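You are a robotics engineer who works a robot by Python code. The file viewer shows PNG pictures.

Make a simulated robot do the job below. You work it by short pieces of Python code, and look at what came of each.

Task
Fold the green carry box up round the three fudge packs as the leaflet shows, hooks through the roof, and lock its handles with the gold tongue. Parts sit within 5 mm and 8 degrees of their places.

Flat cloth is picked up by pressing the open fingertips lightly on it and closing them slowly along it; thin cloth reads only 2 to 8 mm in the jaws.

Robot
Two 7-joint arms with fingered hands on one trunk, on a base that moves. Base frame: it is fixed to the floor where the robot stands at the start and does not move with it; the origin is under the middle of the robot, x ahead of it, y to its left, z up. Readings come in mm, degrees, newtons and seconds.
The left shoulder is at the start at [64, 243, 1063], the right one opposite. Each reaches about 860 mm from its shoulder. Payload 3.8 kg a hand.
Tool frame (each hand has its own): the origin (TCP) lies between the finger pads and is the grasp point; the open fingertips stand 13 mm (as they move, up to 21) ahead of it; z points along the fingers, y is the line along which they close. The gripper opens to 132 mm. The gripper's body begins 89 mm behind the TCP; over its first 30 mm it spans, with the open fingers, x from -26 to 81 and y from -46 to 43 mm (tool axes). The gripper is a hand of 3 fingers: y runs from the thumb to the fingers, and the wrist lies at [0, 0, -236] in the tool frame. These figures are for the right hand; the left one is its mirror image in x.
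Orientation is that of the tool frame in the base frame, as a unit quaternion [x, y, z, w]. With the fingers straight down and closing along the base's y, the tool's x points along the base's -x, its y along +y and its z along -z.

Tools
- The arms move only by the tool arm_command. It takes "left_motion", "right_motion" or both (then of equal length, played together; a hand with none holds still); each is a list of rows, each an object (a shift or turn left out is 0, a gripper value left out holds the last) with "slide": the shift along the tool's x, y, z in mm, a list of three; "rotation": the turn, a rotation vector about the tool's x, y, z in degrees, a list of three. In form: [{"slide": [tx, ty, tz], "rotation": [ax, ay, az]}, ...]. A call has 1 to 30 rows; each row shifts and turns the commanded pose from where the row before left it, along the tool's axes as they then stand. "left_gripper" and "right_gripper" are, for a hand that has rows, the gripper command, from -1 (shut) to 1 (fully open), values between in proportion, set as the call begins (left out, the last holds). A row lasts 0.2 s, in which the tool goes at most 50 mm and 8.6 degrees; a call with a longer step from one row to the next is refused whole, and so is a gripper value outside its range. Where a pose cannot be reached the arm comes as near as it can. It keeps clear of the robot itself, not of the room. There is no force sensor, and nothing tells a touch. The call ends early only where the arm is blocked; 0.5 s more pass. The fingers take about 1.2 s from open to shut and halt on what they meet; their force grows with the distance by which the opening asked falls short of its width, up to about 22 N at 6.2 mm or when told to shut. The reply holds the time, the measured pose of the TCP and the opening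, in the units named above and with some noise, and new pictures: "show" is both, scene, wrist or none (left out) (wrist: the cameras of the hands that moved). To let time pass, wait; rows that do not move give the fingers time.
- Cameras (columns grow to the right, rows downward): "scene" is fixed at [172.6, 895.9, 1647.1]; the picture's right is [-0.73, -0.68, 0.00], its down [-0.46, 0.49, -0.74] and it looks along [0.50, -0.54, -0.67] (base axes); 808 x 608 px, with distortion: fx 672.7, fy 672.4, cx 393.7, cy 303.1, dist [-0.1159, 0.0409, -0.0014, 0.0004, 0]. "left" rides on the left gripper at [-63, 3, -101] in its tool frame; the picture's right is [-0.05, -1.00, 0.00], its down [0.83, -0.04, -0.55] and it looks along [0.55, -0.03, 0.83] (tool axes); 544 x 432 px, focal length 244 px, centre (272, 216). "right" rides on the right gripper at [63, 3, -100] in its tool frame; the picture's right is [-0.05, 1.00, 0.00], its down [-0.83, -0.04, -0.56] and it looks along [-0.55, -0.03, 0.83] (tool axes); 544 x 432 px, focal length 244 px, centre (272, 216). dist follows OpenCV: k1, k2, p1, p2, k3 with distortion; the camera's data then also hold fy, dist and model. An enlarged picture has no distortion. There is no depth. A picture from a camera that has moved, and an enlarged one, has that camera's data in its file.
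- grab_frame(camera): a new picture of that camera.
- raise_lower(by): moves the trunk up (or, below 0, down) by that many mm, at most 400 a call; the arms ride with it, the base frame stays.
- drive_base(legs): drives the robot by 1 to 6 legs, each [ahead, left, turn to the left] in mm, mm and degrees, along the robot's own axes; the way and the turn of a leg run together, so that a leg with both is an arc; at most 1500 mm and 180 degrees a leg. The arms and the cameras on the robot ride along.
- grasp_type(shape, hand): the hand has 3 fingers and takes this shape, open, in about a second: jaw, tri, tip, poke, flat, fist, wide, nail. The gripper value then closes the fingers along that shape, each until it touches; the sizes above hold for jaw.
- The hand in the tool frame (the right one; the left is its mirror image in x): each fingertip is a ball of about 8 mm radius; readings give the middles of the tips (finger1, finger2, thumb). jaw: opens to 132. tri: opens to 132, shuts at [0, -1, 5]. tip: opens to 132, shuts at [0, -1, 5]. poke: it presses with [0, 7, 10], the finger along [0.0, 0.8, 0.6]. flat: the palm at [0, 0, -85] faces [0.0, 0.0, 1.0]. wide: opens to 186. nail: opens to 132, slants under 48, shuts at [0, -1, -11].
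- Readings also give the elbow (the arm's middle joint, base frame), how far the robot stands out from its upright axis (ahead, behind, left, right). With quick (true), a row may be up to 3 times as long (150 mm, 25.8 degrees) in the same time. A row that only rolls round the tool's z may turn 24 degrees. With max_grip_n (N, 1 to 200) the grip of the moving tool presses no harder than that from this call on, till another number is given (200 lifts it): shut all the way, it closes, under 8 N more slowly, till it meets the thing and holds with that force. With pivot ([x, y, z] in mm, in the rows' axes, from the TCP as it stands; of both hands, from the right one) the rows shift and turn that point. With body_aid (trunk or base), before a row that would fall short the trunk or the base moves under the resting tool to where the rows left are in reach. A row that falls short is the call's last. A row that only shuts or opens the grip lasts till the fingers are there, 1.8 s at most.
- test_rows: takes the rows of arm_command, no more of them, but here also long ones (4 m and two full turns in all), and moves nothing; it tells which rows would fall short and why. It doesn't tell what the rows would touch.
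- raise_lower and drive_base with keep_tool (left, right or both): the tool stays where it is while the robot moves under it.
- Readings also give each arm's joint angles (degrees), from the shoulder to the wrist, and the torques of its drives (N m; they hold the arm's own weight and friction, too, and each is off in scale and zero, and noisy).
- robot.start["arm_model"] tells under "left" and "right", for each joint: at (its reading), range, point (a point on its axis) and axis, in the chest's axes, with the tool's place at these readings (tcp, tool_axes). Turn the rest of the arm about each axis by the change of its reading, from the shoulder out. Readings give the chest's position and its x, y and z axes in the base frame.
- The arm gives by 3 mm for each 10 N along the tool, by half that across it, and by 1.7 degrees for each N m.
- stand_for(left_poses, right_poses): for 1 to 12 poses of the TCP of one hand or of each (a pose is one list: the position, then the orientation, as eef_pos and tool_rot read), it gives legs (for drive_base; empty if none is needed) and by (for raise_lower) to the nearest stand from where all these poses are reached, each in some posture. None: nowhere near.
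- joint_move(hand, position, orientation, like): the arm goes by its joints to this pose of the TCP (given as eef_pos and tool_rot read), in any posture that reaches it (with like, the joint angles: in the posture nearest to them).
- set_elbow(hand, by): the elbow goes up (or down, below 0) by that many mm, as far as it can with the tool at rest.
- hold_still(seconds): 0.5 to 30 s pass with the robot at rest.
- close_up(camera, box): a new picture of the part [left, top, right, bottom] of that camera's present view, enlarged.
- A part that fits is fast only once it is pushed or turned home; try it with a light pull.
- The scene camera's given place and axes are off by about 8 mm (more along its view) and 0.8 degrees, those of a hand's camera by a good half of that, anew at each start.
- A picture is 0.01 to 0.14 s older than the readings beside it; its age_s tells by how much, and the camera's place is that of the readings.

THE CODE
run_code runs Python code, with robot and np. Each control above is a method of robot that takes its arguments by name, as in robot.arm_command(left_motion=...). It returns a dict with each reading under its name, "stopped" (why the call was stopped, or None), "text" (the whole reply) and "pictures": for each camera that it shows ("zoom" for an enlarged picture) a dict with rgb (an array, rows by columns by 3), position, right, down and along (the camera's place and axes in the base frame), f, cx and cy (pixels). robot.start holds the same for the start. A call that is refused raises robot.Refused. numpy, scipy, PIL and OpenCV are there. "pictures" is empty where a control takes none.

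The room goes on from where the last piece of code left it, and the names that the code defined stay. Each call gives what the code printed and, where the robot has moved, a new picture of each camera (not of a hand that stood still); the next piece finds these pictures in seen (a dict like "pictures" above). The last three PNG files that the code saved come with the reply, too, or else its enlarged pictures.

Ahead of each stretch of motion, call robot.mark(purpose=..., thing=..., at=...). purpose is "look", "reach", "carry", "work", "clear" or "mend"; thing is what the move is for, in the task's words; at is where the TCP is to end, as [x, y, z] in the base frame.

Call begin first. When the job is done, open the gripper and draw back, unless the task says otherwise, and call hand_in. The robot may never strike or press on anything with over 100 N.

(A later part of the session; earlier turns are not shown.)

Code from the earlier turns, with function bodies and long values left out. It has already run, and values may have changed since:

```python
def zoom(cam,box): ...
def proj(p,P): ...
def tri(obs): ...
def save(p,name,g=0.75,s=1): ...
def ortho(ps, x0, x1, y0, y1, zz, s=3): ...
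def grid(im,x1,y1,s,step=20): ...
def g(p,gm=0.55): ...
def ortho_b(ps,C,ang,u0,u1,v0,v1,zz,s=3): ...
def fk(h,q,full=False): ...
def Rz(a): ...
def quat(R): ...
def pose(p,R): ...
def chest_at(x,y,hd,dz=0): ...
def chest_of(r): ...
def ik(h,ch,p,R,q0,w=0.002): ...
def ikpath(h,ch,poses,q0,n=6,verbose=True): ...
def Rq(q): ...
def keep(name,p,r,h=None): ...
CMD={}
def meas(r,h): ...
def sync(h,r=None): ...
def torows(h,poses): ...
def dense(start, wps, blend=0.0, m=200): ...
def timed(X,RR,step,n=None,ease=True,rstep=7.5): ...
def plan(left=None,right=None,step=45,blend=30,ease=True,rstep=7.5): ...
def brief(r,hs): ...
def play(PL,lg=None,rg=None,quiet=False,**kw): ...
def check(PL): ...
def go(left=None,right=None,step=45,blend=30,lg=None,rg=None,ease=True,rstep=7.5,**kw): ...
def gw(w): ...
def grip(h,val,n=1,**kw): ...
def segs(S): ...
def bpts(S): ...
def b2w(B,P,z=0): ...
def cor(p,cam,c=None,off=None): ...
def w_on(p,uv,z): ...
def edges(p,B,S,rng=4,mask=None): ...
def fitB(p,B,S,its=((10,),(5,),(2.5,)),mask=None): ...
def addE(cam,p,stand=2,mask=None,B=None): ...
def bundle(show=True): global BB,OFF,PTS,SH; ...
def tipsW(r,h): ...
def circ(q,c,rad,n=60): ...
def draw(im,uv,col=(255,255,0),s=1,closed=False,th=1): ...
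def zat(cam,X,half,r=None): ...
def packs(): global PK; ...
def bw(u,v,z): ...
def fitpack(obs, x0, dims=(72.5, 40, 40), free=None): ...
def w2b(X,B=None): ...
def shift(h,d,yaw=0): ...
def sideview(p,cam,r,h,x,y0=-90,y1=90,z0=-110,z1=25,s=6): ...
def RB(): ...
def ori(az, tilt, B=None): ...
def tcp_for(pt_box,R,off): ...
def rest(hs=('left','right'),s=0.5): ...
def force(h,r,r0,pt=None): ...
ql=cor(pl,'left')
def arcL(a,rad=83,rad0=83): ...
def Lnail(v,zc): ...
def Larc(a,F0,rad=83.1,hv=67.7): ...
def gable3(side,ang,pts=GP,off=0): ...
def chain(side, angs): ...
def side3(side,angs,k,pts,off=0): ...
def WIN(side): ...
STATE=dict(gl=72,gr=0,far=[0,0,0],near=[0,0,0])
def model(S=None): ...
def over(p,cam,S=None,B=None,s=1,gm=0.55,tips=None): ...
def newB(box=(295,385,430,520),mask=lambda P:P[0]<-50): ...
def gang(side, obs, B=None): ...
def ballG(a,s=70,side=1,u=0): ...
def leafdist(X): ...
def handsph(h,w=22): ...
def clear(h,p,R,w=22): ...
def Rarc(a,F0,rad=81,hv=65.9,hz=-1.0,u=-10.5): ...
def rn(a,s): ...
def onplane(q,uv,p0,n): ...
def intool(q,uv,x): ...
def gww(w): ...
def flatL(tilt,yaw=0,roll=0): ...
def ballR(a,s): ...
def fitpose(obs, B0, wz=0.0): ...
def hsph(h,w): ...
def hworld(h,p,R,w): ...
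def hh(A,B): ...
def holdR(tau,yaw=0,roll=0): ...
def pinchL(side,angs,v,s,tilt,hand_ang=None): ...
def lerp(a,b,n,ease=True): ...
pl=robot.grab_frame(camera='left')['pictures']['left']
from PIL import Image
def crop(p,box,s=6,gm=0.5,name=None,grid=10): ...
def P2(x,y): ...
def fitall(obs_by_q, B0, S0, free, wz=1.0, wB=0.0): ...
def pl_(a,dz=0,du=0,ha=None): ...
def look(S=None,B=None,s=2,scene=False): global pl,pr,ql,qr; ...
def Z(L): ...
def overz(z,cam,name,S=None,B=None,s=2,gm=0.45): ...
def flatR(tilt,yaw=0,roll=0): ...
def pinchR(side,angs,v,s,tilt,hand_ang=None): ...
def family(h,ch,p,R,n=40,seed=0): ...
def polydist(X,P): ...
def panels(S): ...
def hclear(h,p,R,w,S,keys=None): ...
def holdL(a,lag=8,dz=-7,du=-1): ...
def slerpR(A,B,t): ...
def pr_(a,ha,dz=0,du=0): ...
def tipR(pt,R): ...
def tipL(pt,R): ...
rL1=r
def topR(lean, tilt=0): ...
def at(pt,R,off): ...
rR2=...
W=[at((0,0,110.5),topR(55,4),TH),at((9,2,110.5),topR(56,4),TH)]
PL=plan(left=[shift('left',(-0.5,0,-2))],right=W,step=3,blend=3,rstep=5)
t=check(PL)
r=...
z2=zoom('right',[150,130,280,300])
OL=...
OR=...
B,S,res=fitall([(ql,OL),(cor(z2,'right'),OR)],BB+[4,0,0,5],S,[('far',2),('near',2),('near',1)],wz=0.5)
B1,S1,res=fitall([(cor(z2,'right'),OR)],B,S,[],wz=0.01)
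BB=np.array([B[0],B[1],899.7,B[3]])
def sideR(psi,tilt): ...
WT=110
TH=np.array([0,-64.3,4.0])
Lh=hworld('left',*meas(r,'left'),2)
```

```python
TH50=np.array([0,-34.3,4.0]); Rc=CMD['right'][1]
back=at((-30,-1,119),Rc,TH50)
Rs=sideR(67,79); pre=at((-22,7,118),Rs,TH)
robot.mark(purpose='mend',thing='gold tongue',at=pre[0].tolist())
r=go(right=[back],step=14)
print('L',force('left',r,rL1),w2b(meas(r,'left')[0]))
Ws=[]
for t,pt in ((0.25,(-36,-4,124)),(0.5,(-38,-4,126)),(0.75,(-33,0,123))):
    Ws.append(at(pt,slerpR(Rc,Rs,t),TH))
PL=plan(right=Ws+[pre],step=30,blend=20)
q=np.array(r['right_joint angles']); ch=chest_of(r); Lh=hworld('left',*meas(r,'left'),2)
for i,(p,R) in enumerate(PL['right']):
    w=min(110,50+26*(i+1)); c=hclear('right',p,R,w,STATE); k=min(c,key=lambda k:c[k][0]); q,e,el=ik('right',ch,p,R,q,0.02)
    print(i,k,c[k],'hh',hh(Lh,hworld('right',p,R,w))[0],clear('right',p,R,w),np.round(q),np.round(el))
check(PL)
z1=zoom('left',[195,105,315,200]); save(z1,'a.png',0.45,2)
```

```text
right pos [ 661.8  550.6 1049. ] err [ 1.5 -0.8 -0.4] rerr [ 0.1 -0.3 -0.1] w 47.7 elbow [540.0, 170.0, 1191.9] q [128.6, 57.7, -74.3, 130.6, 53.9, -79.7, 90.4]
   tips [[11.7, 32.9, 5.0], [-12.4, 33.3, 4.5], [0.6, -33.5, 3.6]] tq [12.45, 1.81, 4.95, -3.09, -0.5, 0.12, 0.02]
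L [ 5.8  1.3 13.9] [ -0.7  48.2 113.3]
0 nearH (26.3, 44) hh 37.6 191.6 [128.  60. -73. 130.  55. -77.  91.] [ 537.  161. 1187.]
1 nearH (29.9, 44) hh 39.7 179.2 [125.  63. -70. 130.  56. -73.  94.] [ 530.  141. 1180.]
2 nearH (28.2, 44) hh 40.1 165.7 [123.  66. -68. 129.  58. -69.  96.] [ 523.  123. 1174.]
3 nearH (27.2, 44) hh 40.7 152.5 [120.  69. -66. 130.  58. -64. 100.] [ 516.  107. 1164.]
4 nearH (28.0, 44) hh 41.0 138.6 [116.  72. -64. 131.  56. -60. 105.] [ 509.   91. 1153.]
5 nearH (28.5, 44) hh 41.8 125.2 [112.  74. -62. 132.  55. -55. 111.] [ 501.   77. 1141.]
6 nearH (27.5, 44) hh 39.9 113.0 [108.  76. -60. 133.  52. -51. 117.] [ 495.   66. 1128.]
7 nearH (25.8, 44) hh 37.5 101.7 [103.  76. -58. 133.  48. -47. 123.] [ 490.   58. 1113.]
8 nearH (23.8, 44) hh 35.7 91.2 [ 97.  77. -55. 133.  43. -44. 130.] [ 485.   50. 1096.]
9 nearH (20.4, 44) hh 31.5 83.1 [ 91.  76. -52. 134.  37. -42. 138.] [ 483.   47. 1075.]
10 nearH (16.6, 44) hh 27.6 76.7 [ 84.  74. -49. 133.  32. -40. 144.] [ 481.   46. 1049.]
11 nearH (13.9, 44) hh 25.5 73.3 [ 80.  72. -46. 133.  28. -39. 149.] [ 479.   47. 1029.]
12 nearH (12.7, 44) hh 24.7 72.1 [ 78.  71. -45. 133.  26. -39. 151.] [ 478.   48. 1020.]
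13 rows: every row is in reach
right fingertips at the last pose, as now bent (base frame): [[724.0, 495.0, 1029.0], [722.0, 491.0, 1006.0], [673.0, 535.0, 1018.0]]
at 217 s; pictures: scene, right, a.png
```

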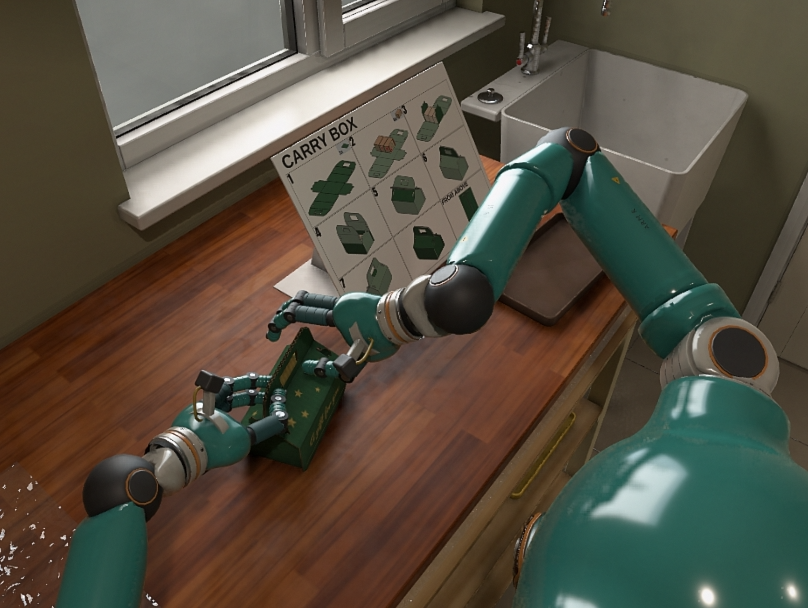

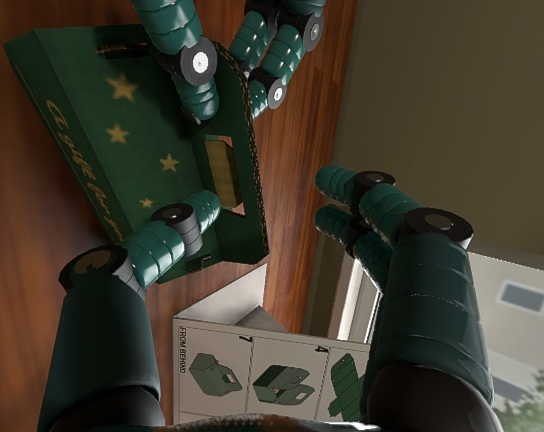

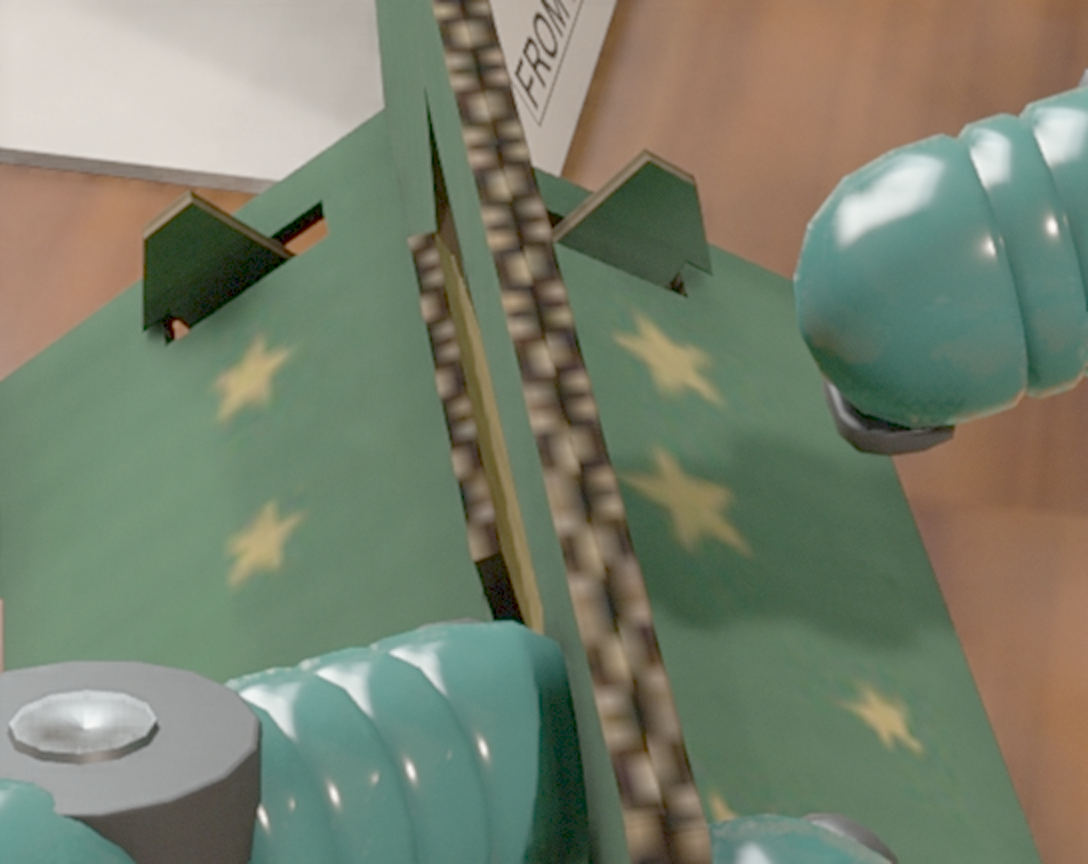

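```python
robot.mark(purpose='mend',thing='gold tongue',at=pre[0].tolist())
r=play({'right':PL['right'][:10]},rg=gww(110))
if r['right_elbow'][2]>1030:
    r=play({'right':PL['right'][10:]})
    rR2=r; print(w2b(tipsW(r,'right'))); look()
```

```text
right pos [ 689.5  505.  1036.4] err [-1.6 -3.6  0. ] rerr [ 0.3 -0.  -0.2] w 108.1 elbow [478.7, 42.7, 1081.2] q [91.7, 76.8, -53.9, 134.2, 35.5, -40.8, 140.2]
   tips [[12.3, 63.4, 4.7], [-12.4, 62.9, 5.4], [-0.7, -63.6, 4.1]] tq [11.3, 4.27, 5.55, -0.78, -0.46, 0.44, -0.03]
right pos [ 693.7  510.  1020.6] err [-1.5 -1.7  2.1] rerr [ 0.3 -0.1  0.1] w 108.1 elbow [475.5, 43.0, 1022.0] q [78.6, 71.3, -45.1, 133.4, 25.8, -38.7, 151.4]
   tips [[12.3, 63.4, 4.7], [-12.4, 62.9, 5.4], [-0.7, -63.6, 4.1]] tq [9.8, 5.13, 5.72, 0.39, -0.44, 0.55, -0.07]
[[  28.6 -110.3  132. ]
 [  24.8 -111.3  107.6]
 [ -23.9    5.4  119.6]]
at 221 s; pictures: scene, right, r.png, l.png
```

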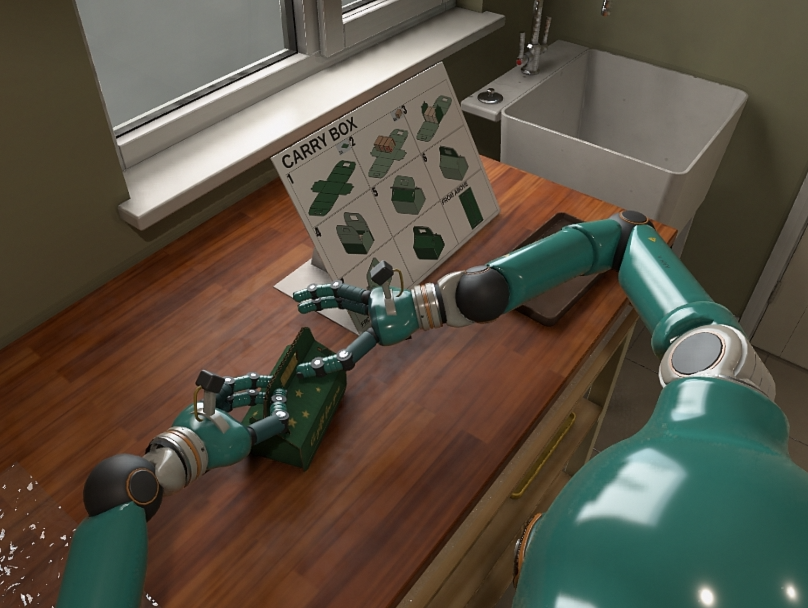

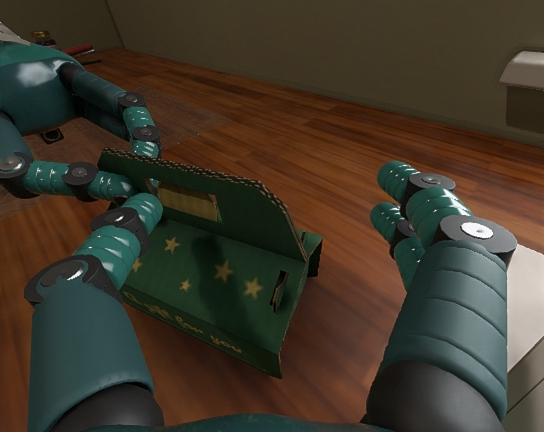

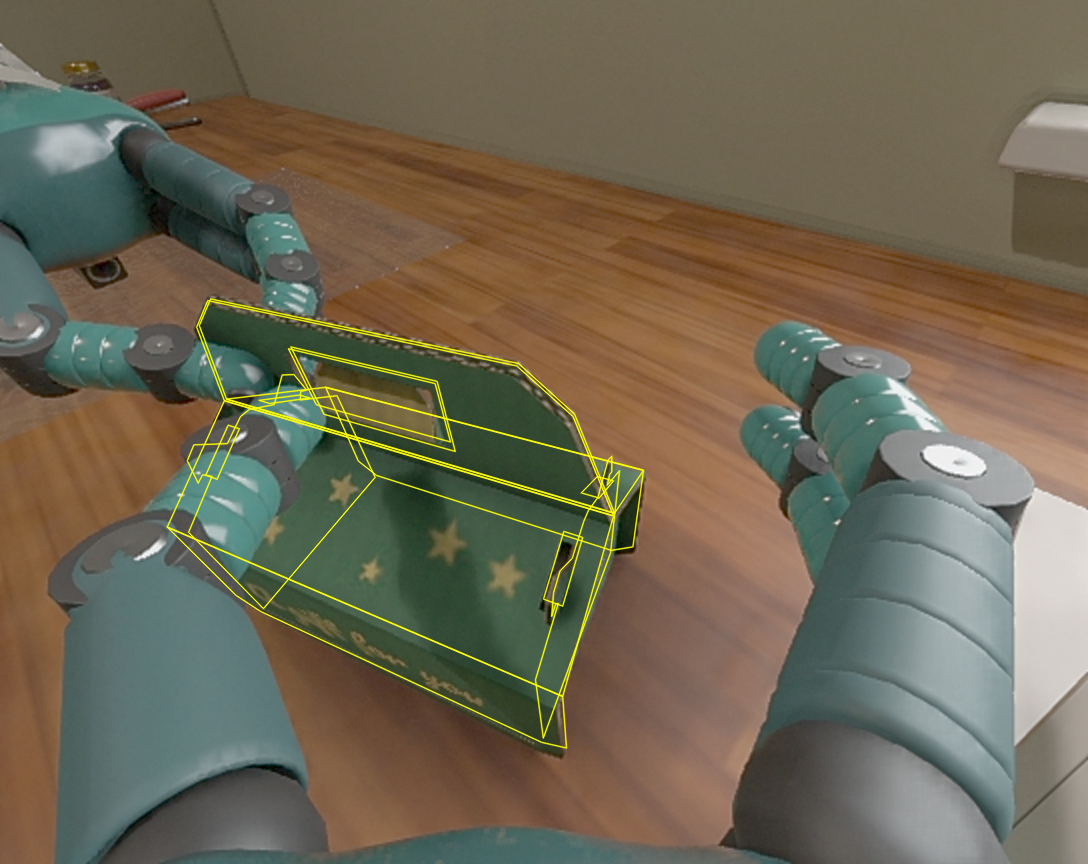

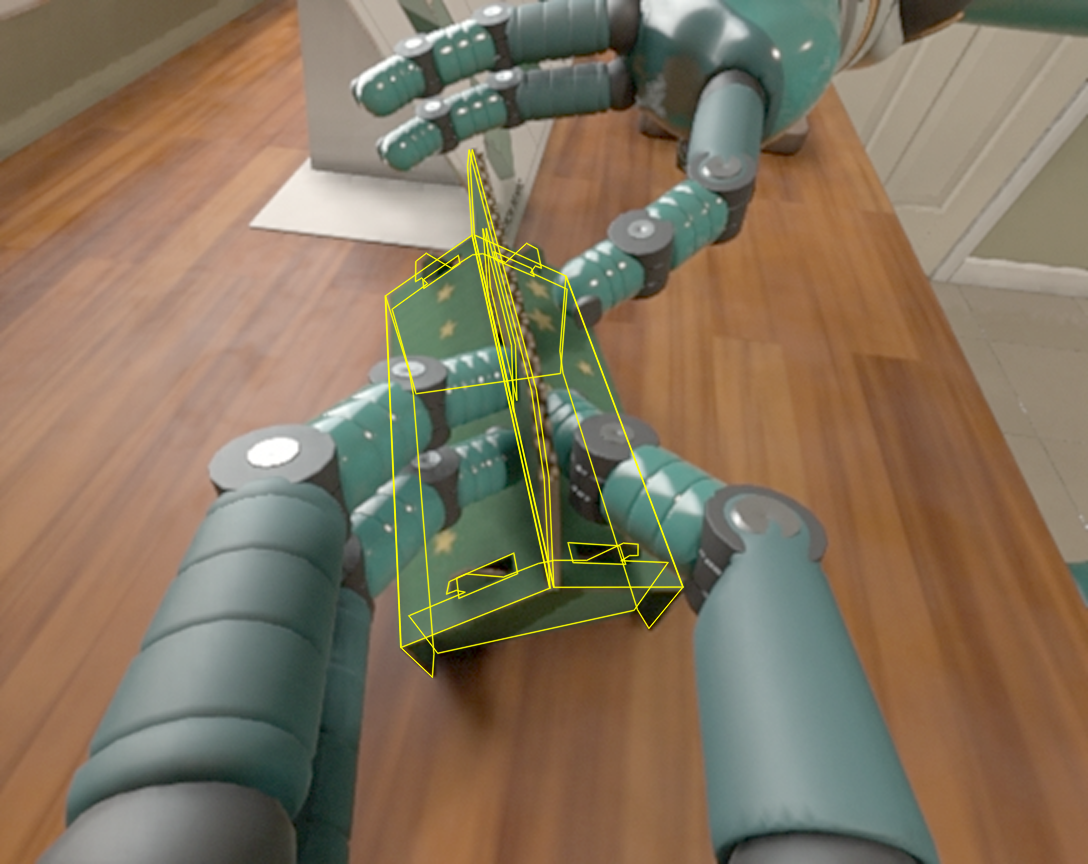

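```python
W=[at((-11,11,111),Rs,TH),at((0,12,109.8),Rs,TH),at((8,12,109),Rs,TH)]
robot.mark(purpose='work',thing='gold tongue',at=W[-1][0].tolist())
r=go(right=W,step=5,blend=5)
print(w2b(tipsW(r,'right'))[2],'R',force('right',r,rR2,TH),'L',force('left',r,rL1))
look(); z1=zoom('left',[195,105,315,200]); save(z1,'a.png',0.45,2)
```

```text
right pos [ 713.9  526.5 1011.8] err [-6.  -3.   2.3] rerr [0.4 0.  1.5] w 110.8 elbow [486.7, 63.0, 1015.6] q [80.3, 67.7, -47.4, 127.4, 27.1, -35.0, 147.8]
   tips [[12.3, 63.4, 4.7], [-12.4, 62.9, 5.4], [0.3, -67.1, 2.5]] tq [11.49, 4.72, 4.99, -2.51, -0.58, -0.28, -0.01]
[ -2.7  13.3 112.2] R [-11.6  -4.2   1.7] L [ 7.4  1.5 12.6]
at 223 s; pictures: scene, right, r.png, l.png, a.png
```

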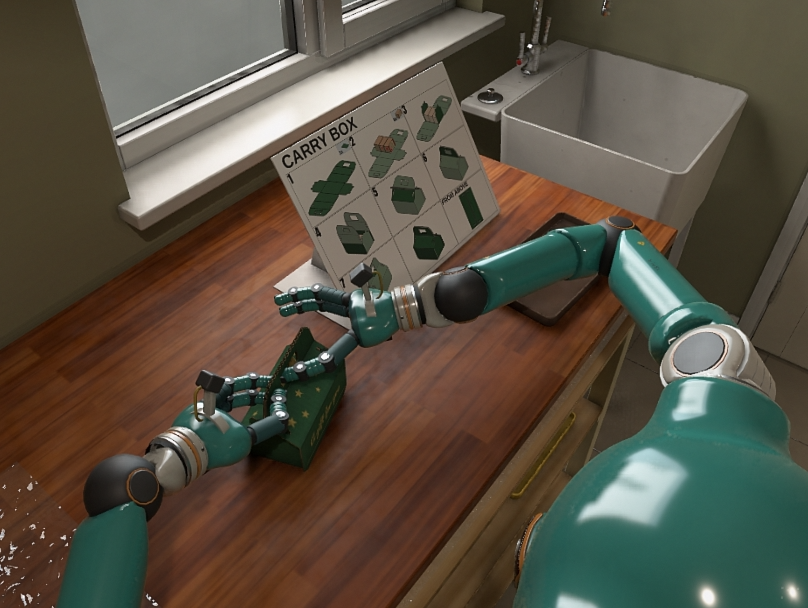

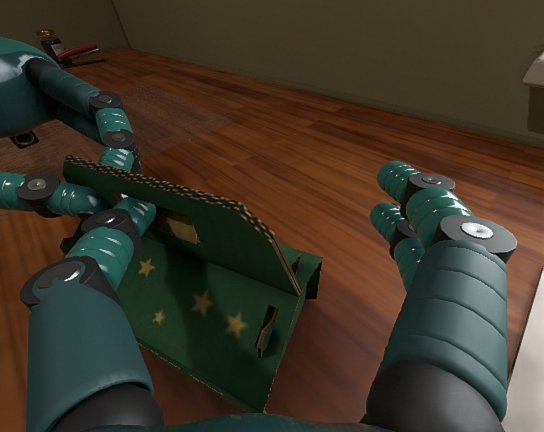

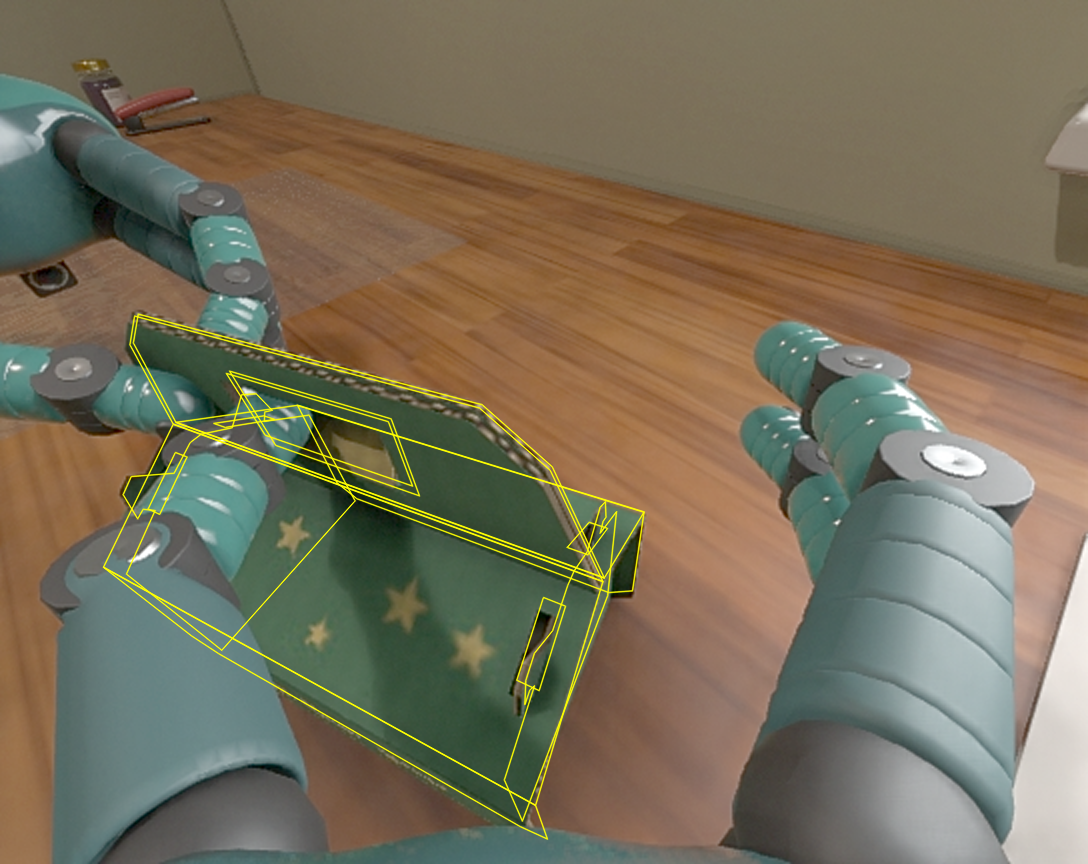

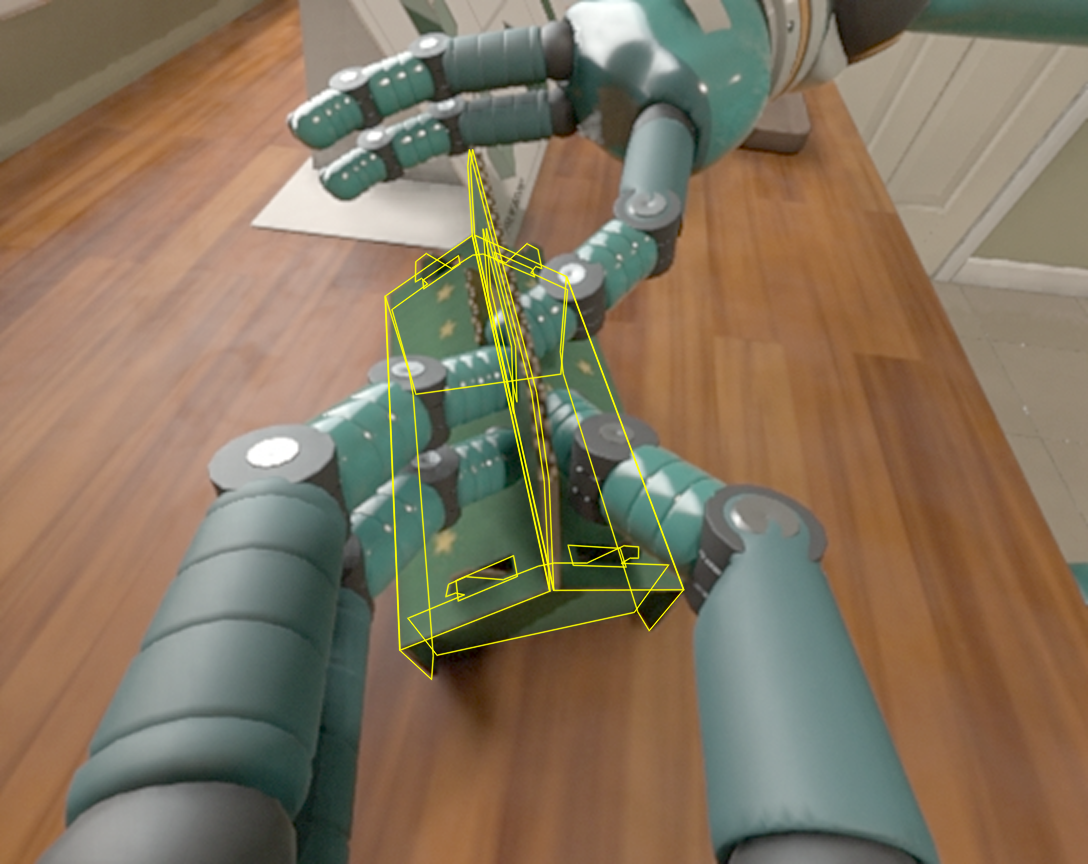

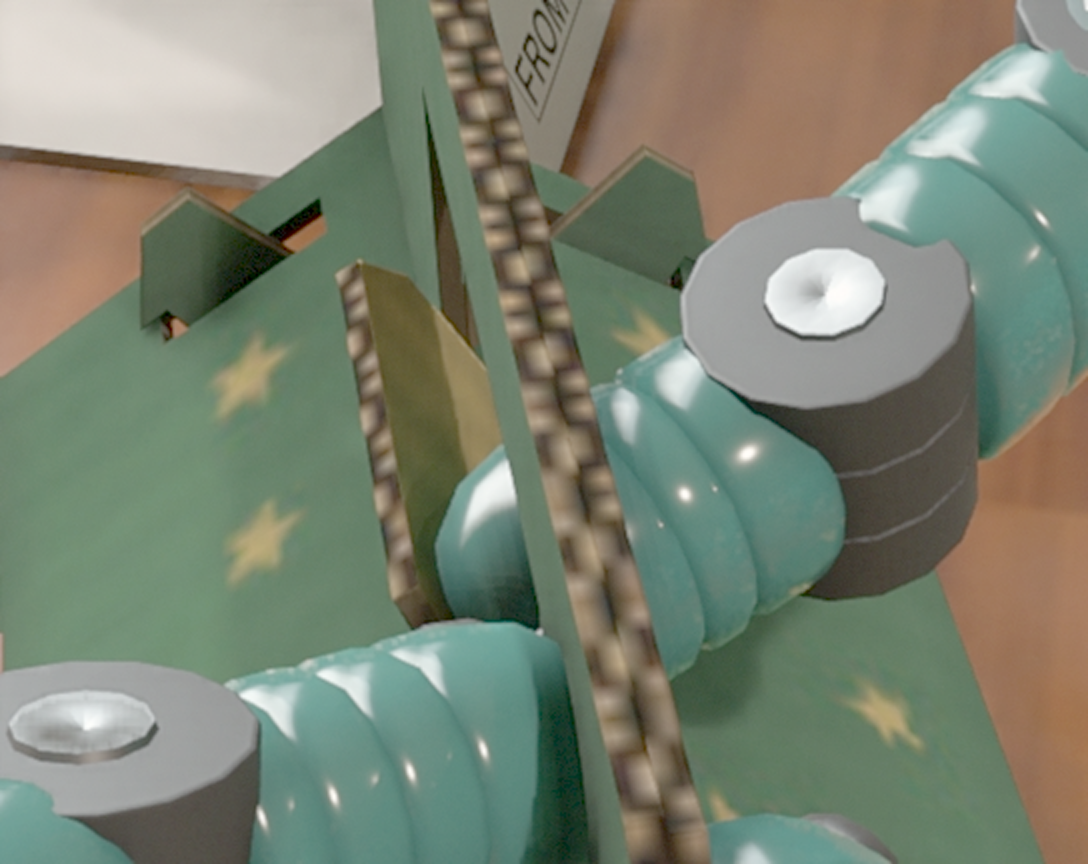

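```python
W=[at((8,12,105),Rs,TH),at((12,12,102.5),Rs,TH)]
robot.mark(purpose='work',thing='gold tongue',at=W[-1][0].tolist())
r=go(right=W,step=3,blend=3)
print(w2b(tipsW(r,'right'))[2],'R',force('right',r,rR2,TH),'L',force('left',r,rL1))
z1=zoom('left',[195,105,315,200]); save(z1,'a.png',0.45,2)
def tong(ang,pts,hz=98.3,hu=-0.8,off=0):
    a=np.radians(ang); pts=np.atleast_2d(np.array(pts,float))
    return np.stack([hu+pts[:,1]*np.sin(a)-off*np.cos(a),pts[:,0],hz+pts[:,1]*np.cos(a)+off*np.sin(a)],1)
TP=[(22,0),(22,12.5),(16,18.5),(-16,18.5),(-22,12.5),(-22,0)]
def overt(z,cam,name,angs,B=None,hz=98.3,hu=-0.8):
    im=over(z,cam,None,B,s=2,gm=0.45); q=cor(z,cam)
    for a,c in zip(angs,[(255,0,0),(0,255,255),(255,0,255),(255,255,255)]): draw(im,proj(q,b2w(BB if B is None else B,tong(a,TP,hz,hu,0.8))),c,s=2,closed=True)
    Image.fromarray(im).save(name)
overt(z1,'left','b.png',[50,70,90,110])
```

```text
right pos [ 715.5  527.8 1009.3] err [-7.9 -3.5  6.3] rerr [1.2 0.3 1.9] w 110.2 elbow [490.4, 61.0, 1009.8] q [79.8, 67.1, -47.4, 126.4, 27.0, -33.7, 147.7]
   tips [[12.3, 63.4, 4.7], [-12.4, 62.9, 5.4], [-0.1, -65.8, 4.4]] tq [8.94, 5.48, 2.55, -4.54, -0.6, -1.87, -0.42]
[  1.   13.2 109.9] R [-15.   -2.8   7.4] L [ 8.3  0.8 12.1]
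at 224 s; pictures: scene, right, a.png, b.png
```

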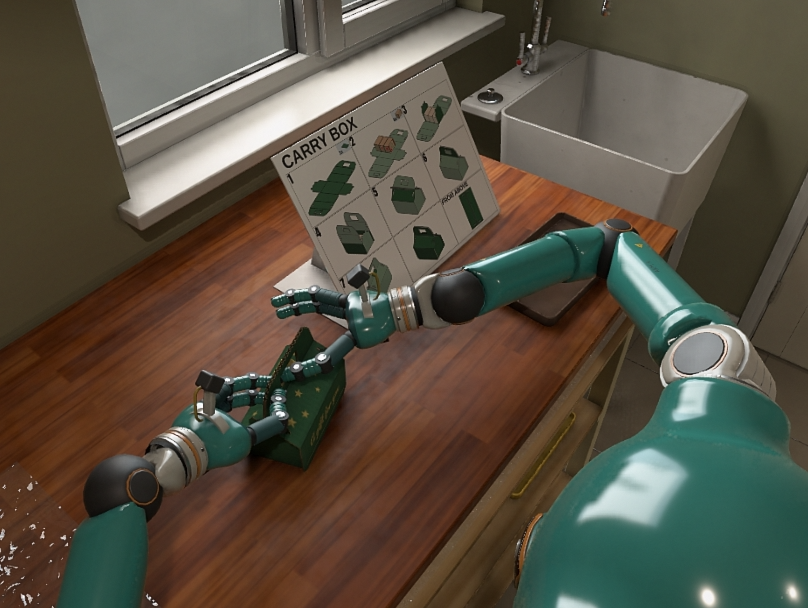

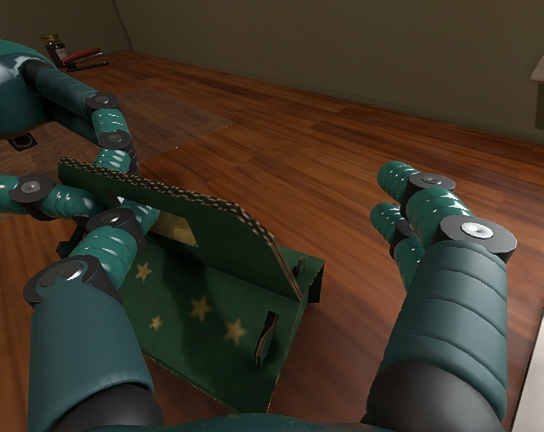

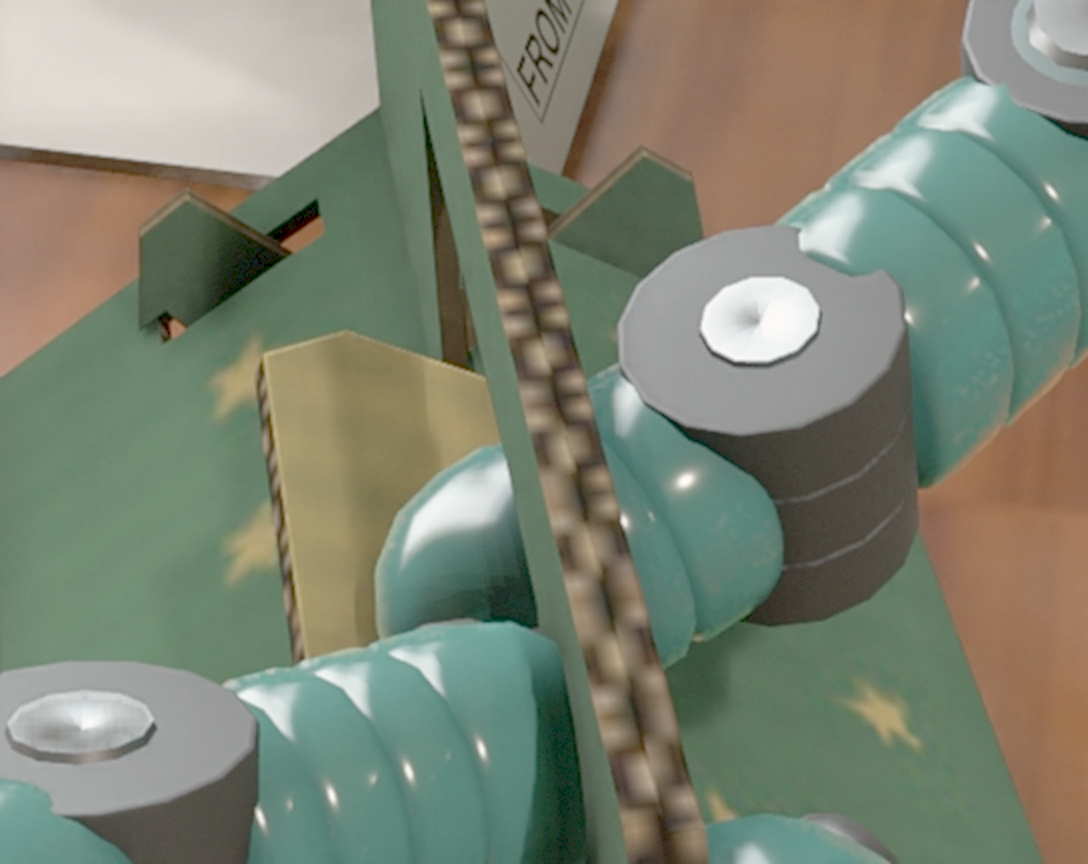

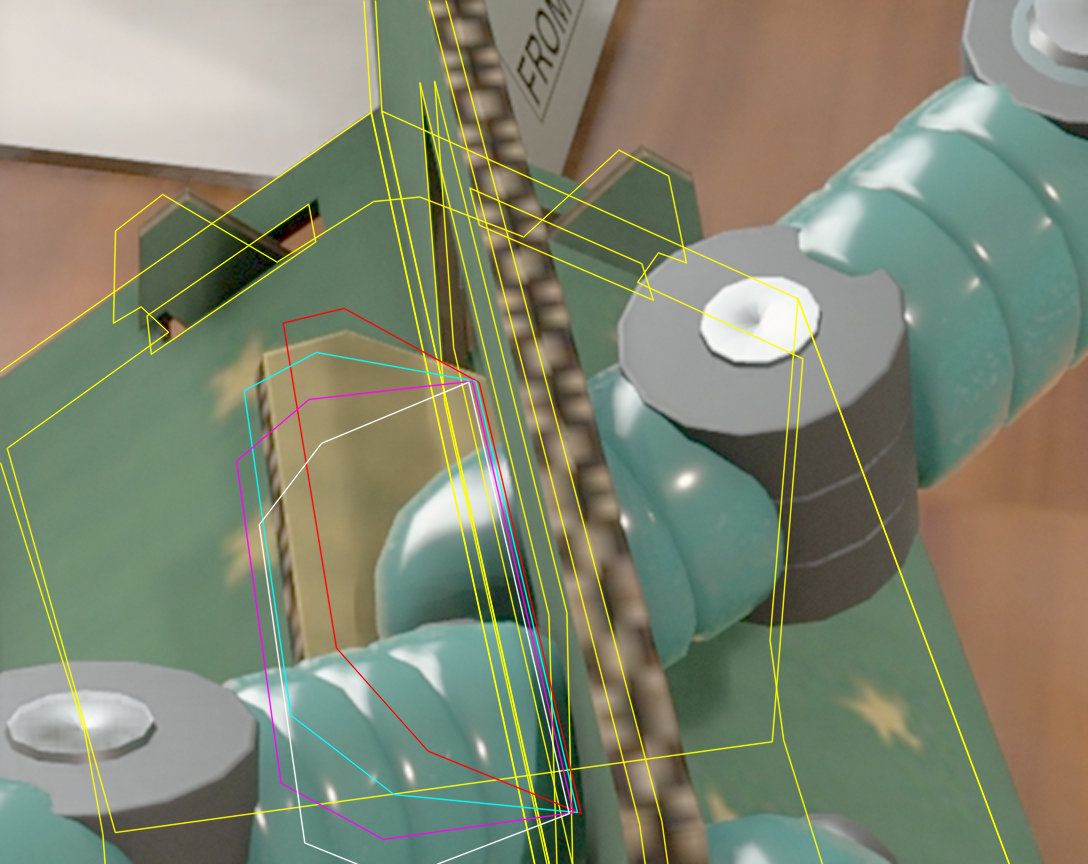

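```python
back=at((-22,4,116),Rs,TH)
robot.mark(purpose='clear',thing='gold tongue',at=back[0].tolist())
r=go(right=[at((-6,10,111),Rs,TH),back],step=14,blend=8)
print('L',force('left',r,rL1),w2b(meas(r,'left')[0]))
z1=zoom('left',[195,105,315,200]); overt(z1,'left','b.png',[50,70,90,110])
Rf=sideR(15,42); F2=np.array([-12,33.4,5.0]); WF=50
above=at((13.5,-12,128),Rf,F2)
mid=(bw(-8,-48,146),slerpR(Rs,Rf,0.5))
PL=plan(right=[mid,above],step=30,blend=25)
q=np.array(r['right_joint angles']); ch=chest_of(r); Lh=hworld('left',*meas(r,'left'),2)
for i,(p,R) in enumerate(PL['right']+[at((14,-12,101),Rf,F2)]):
    q,e,el=ik('right',ch,p,R,q,0.02); out=[]
    for w in (max(50,110-26*i),50):
        c=hclear('right',p,R,w,STATE); k=min(c,key=lambda k:c[k][0]); out+=[k,c[k]]
    print(i,np.round(w2b(p)),out,'hh',hh(Lh,hworld('right',p,R,w))[0],clear('right',p,R,w),np.round(q),np.round(el))
check(PL)
```

```text
right pos [ 696.9  505.3 1016.2] err [ 0.4 -3.7 -0.3] rerr [ 0.1 -0.1  0.1] w 108.0 elbow [471.7, 44.7, 1014.8] q [76.7, 71.5, -43.5, 133.2, 26.5, -37.9, 149.9]
   tips [[12.3, 63.4, 4.7], [-12.4, 62.9, 5.4], [-0.2, -63.2, 4.6]] tq [10.61, 5.66, 5.48, 0.11, -0.36, 0.68, -0.07]
L [ 5.1  1.1 13.2] [ -1.2  48.1 113.1]
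0 [ -1. -56. 120.] ['nearH', (16.7, 44), 'nearH', (3.6, 44)] hh 46.8 84.5 [ 81.  73. -47. 132.  33. -35. 146.] [ 476.   41. 1038.]
1 [ -3. -54. 127.] ['nearH', (17.8, 44), 'nearH', (8.7, 44)] hh 47.8 87.5 [ 90.  78. -54. 128.  51. -28. 132.] [ 475.   38. 1078.]
2 [ -5. -52. 134.] ['farH', (14.6, 29), 'farH', (10.7, 29)] hh 50.1 91.1 [ 96.  79. -57. 124.  76. -27. 109.] [ 477.   40. 1098.]
3 [ -7. -50. 141.] ['farH', (11.1, 29), 'farH', (11.1, 29)] hh 53.4 95.4 [ 97.  77. -53. 119.  95. -34.  89.] [ 484.   48. 1098.]
4 [ -9. -45. 145.] ['farH', (10.6, 29), 'farH', (10.6, 29)] hh 54.8 102.1 [ 99.  74. -51. 113. 105. -43.  77.] [ 496.   61. 1097.]
5 [-11. -33. 144.] ['farH', (6.7, 29), 'farH', (6.7, 29)] hh 50.8 113.8 [101.  70. -51. 109. 111. -51.  70.] [ 511.   80. 1098.]
6 [-13. -22. 143.] ['farH', (5.9, 29), 'farH', (5.9, 29)] hh 47.3 127.1 [104.  66. -52. 104. 114. -59.  65.] [ 526.  101. 1102.]
7 [-15. -10. 141.] ['farH', (5.0, 29), 'farH', (5.0, 29)] hh 39.6 135.5 [108.  61. -53.  98. 117. -67.  61.] [ 539.  126. 1107.]
8 [-17.  -2. 140.] ['farH', (4.2, 29), 'farH', (4.2, 29)] hh 28.7 142.0 [110.  58. -54.  94. 118. -72.  58.] [ 548.  144. 1112.]
9 [-17.   2. 140.] ['farH', (3.8, 29), 'farH', (3.8, 29)] hh 24.0 145.2 [111.  57. -54.  93. 119. -74.  57.] [ 551.  152. 1114.]
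10 [-17.   2. 113.] ['farH', (4.3, 29), 'farH', (4.3, 29)] hh 19.2 134.5 [108.  57. -55.  94. 117. -71.  56.] [ 551.  148. 1100.]
10 rows: every row is in reach
right fingertips at the last pose, as now bent (base frame): [[715.0, 577.0, 1044.0], [718.0, 559.0, 1028.0], [593.0, 543.0, 1036.0]]
at 225 s; pictures: scene, right, b.png
```

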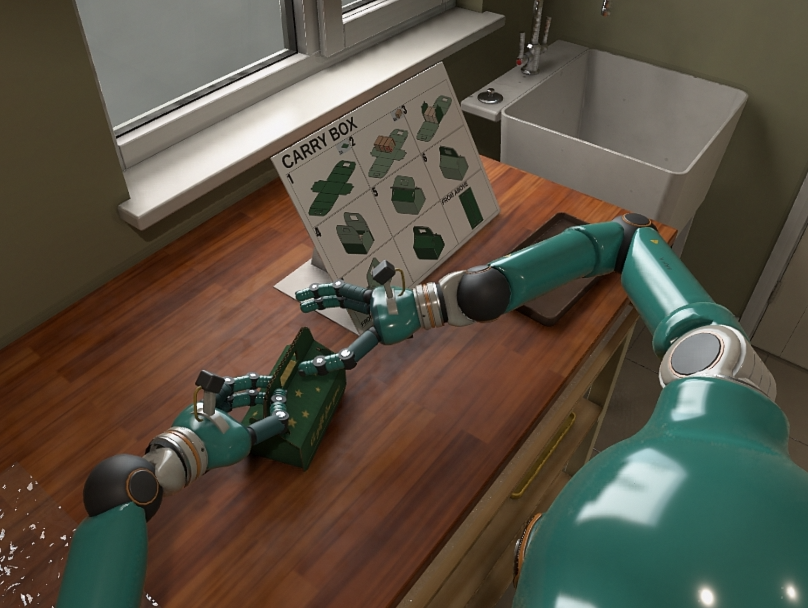

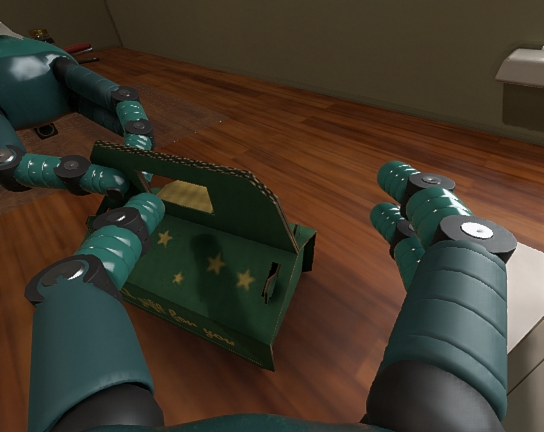

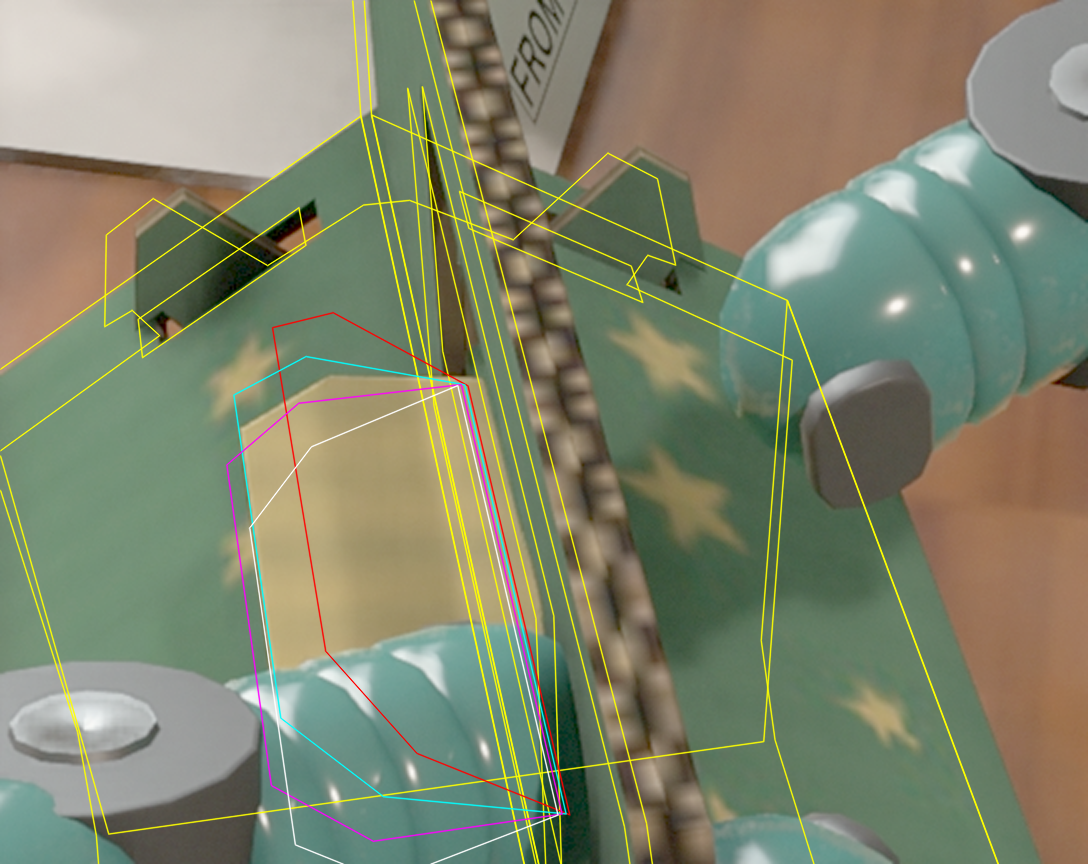

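```python
above=at((13.5,-11,122),Rf,F2)
PL=plan(right=[mid,at((15,-14,132),sideR(19,45),F2),above],step=30,blend=14)
robot.mark(purpose='reach',thing='gold tongue',at=above[0].tolist())
r=play(PL,rg=gww(WF)); rR3=r; print(w2b(tipsW(r,'right')))
look(); z1=zoom('right',[230,120,390,250]); overt(z1,'right','a.png',[70,90,110])
```

```text
right pos [ 652.4  553.4 1033.9] err [-2.6 -1.8  0.5] rerr [ 0.1 -0.3 -0.1] w 49.9 elbow [541.4, 142.9, 1143.6] q [118.2, 60.9, -66.5, 94.2, 125.9, -66.6, 52.7]
   tips [[11.4, 33.5, 5.1], [-11.6, 32.9, 4.8], [0.6, -33.8, 4.3]] tq [14.09, 3.67, 6.0, -1.35, 0.36, 0.7, 0.02]
[[ 15.    5.3 138.2]
 [ 10.  -11.2 123. ]
 [-52.1  14.6 131.2]]
at 228 s; pictures: scene, right, r.png, l.png, a.png
```

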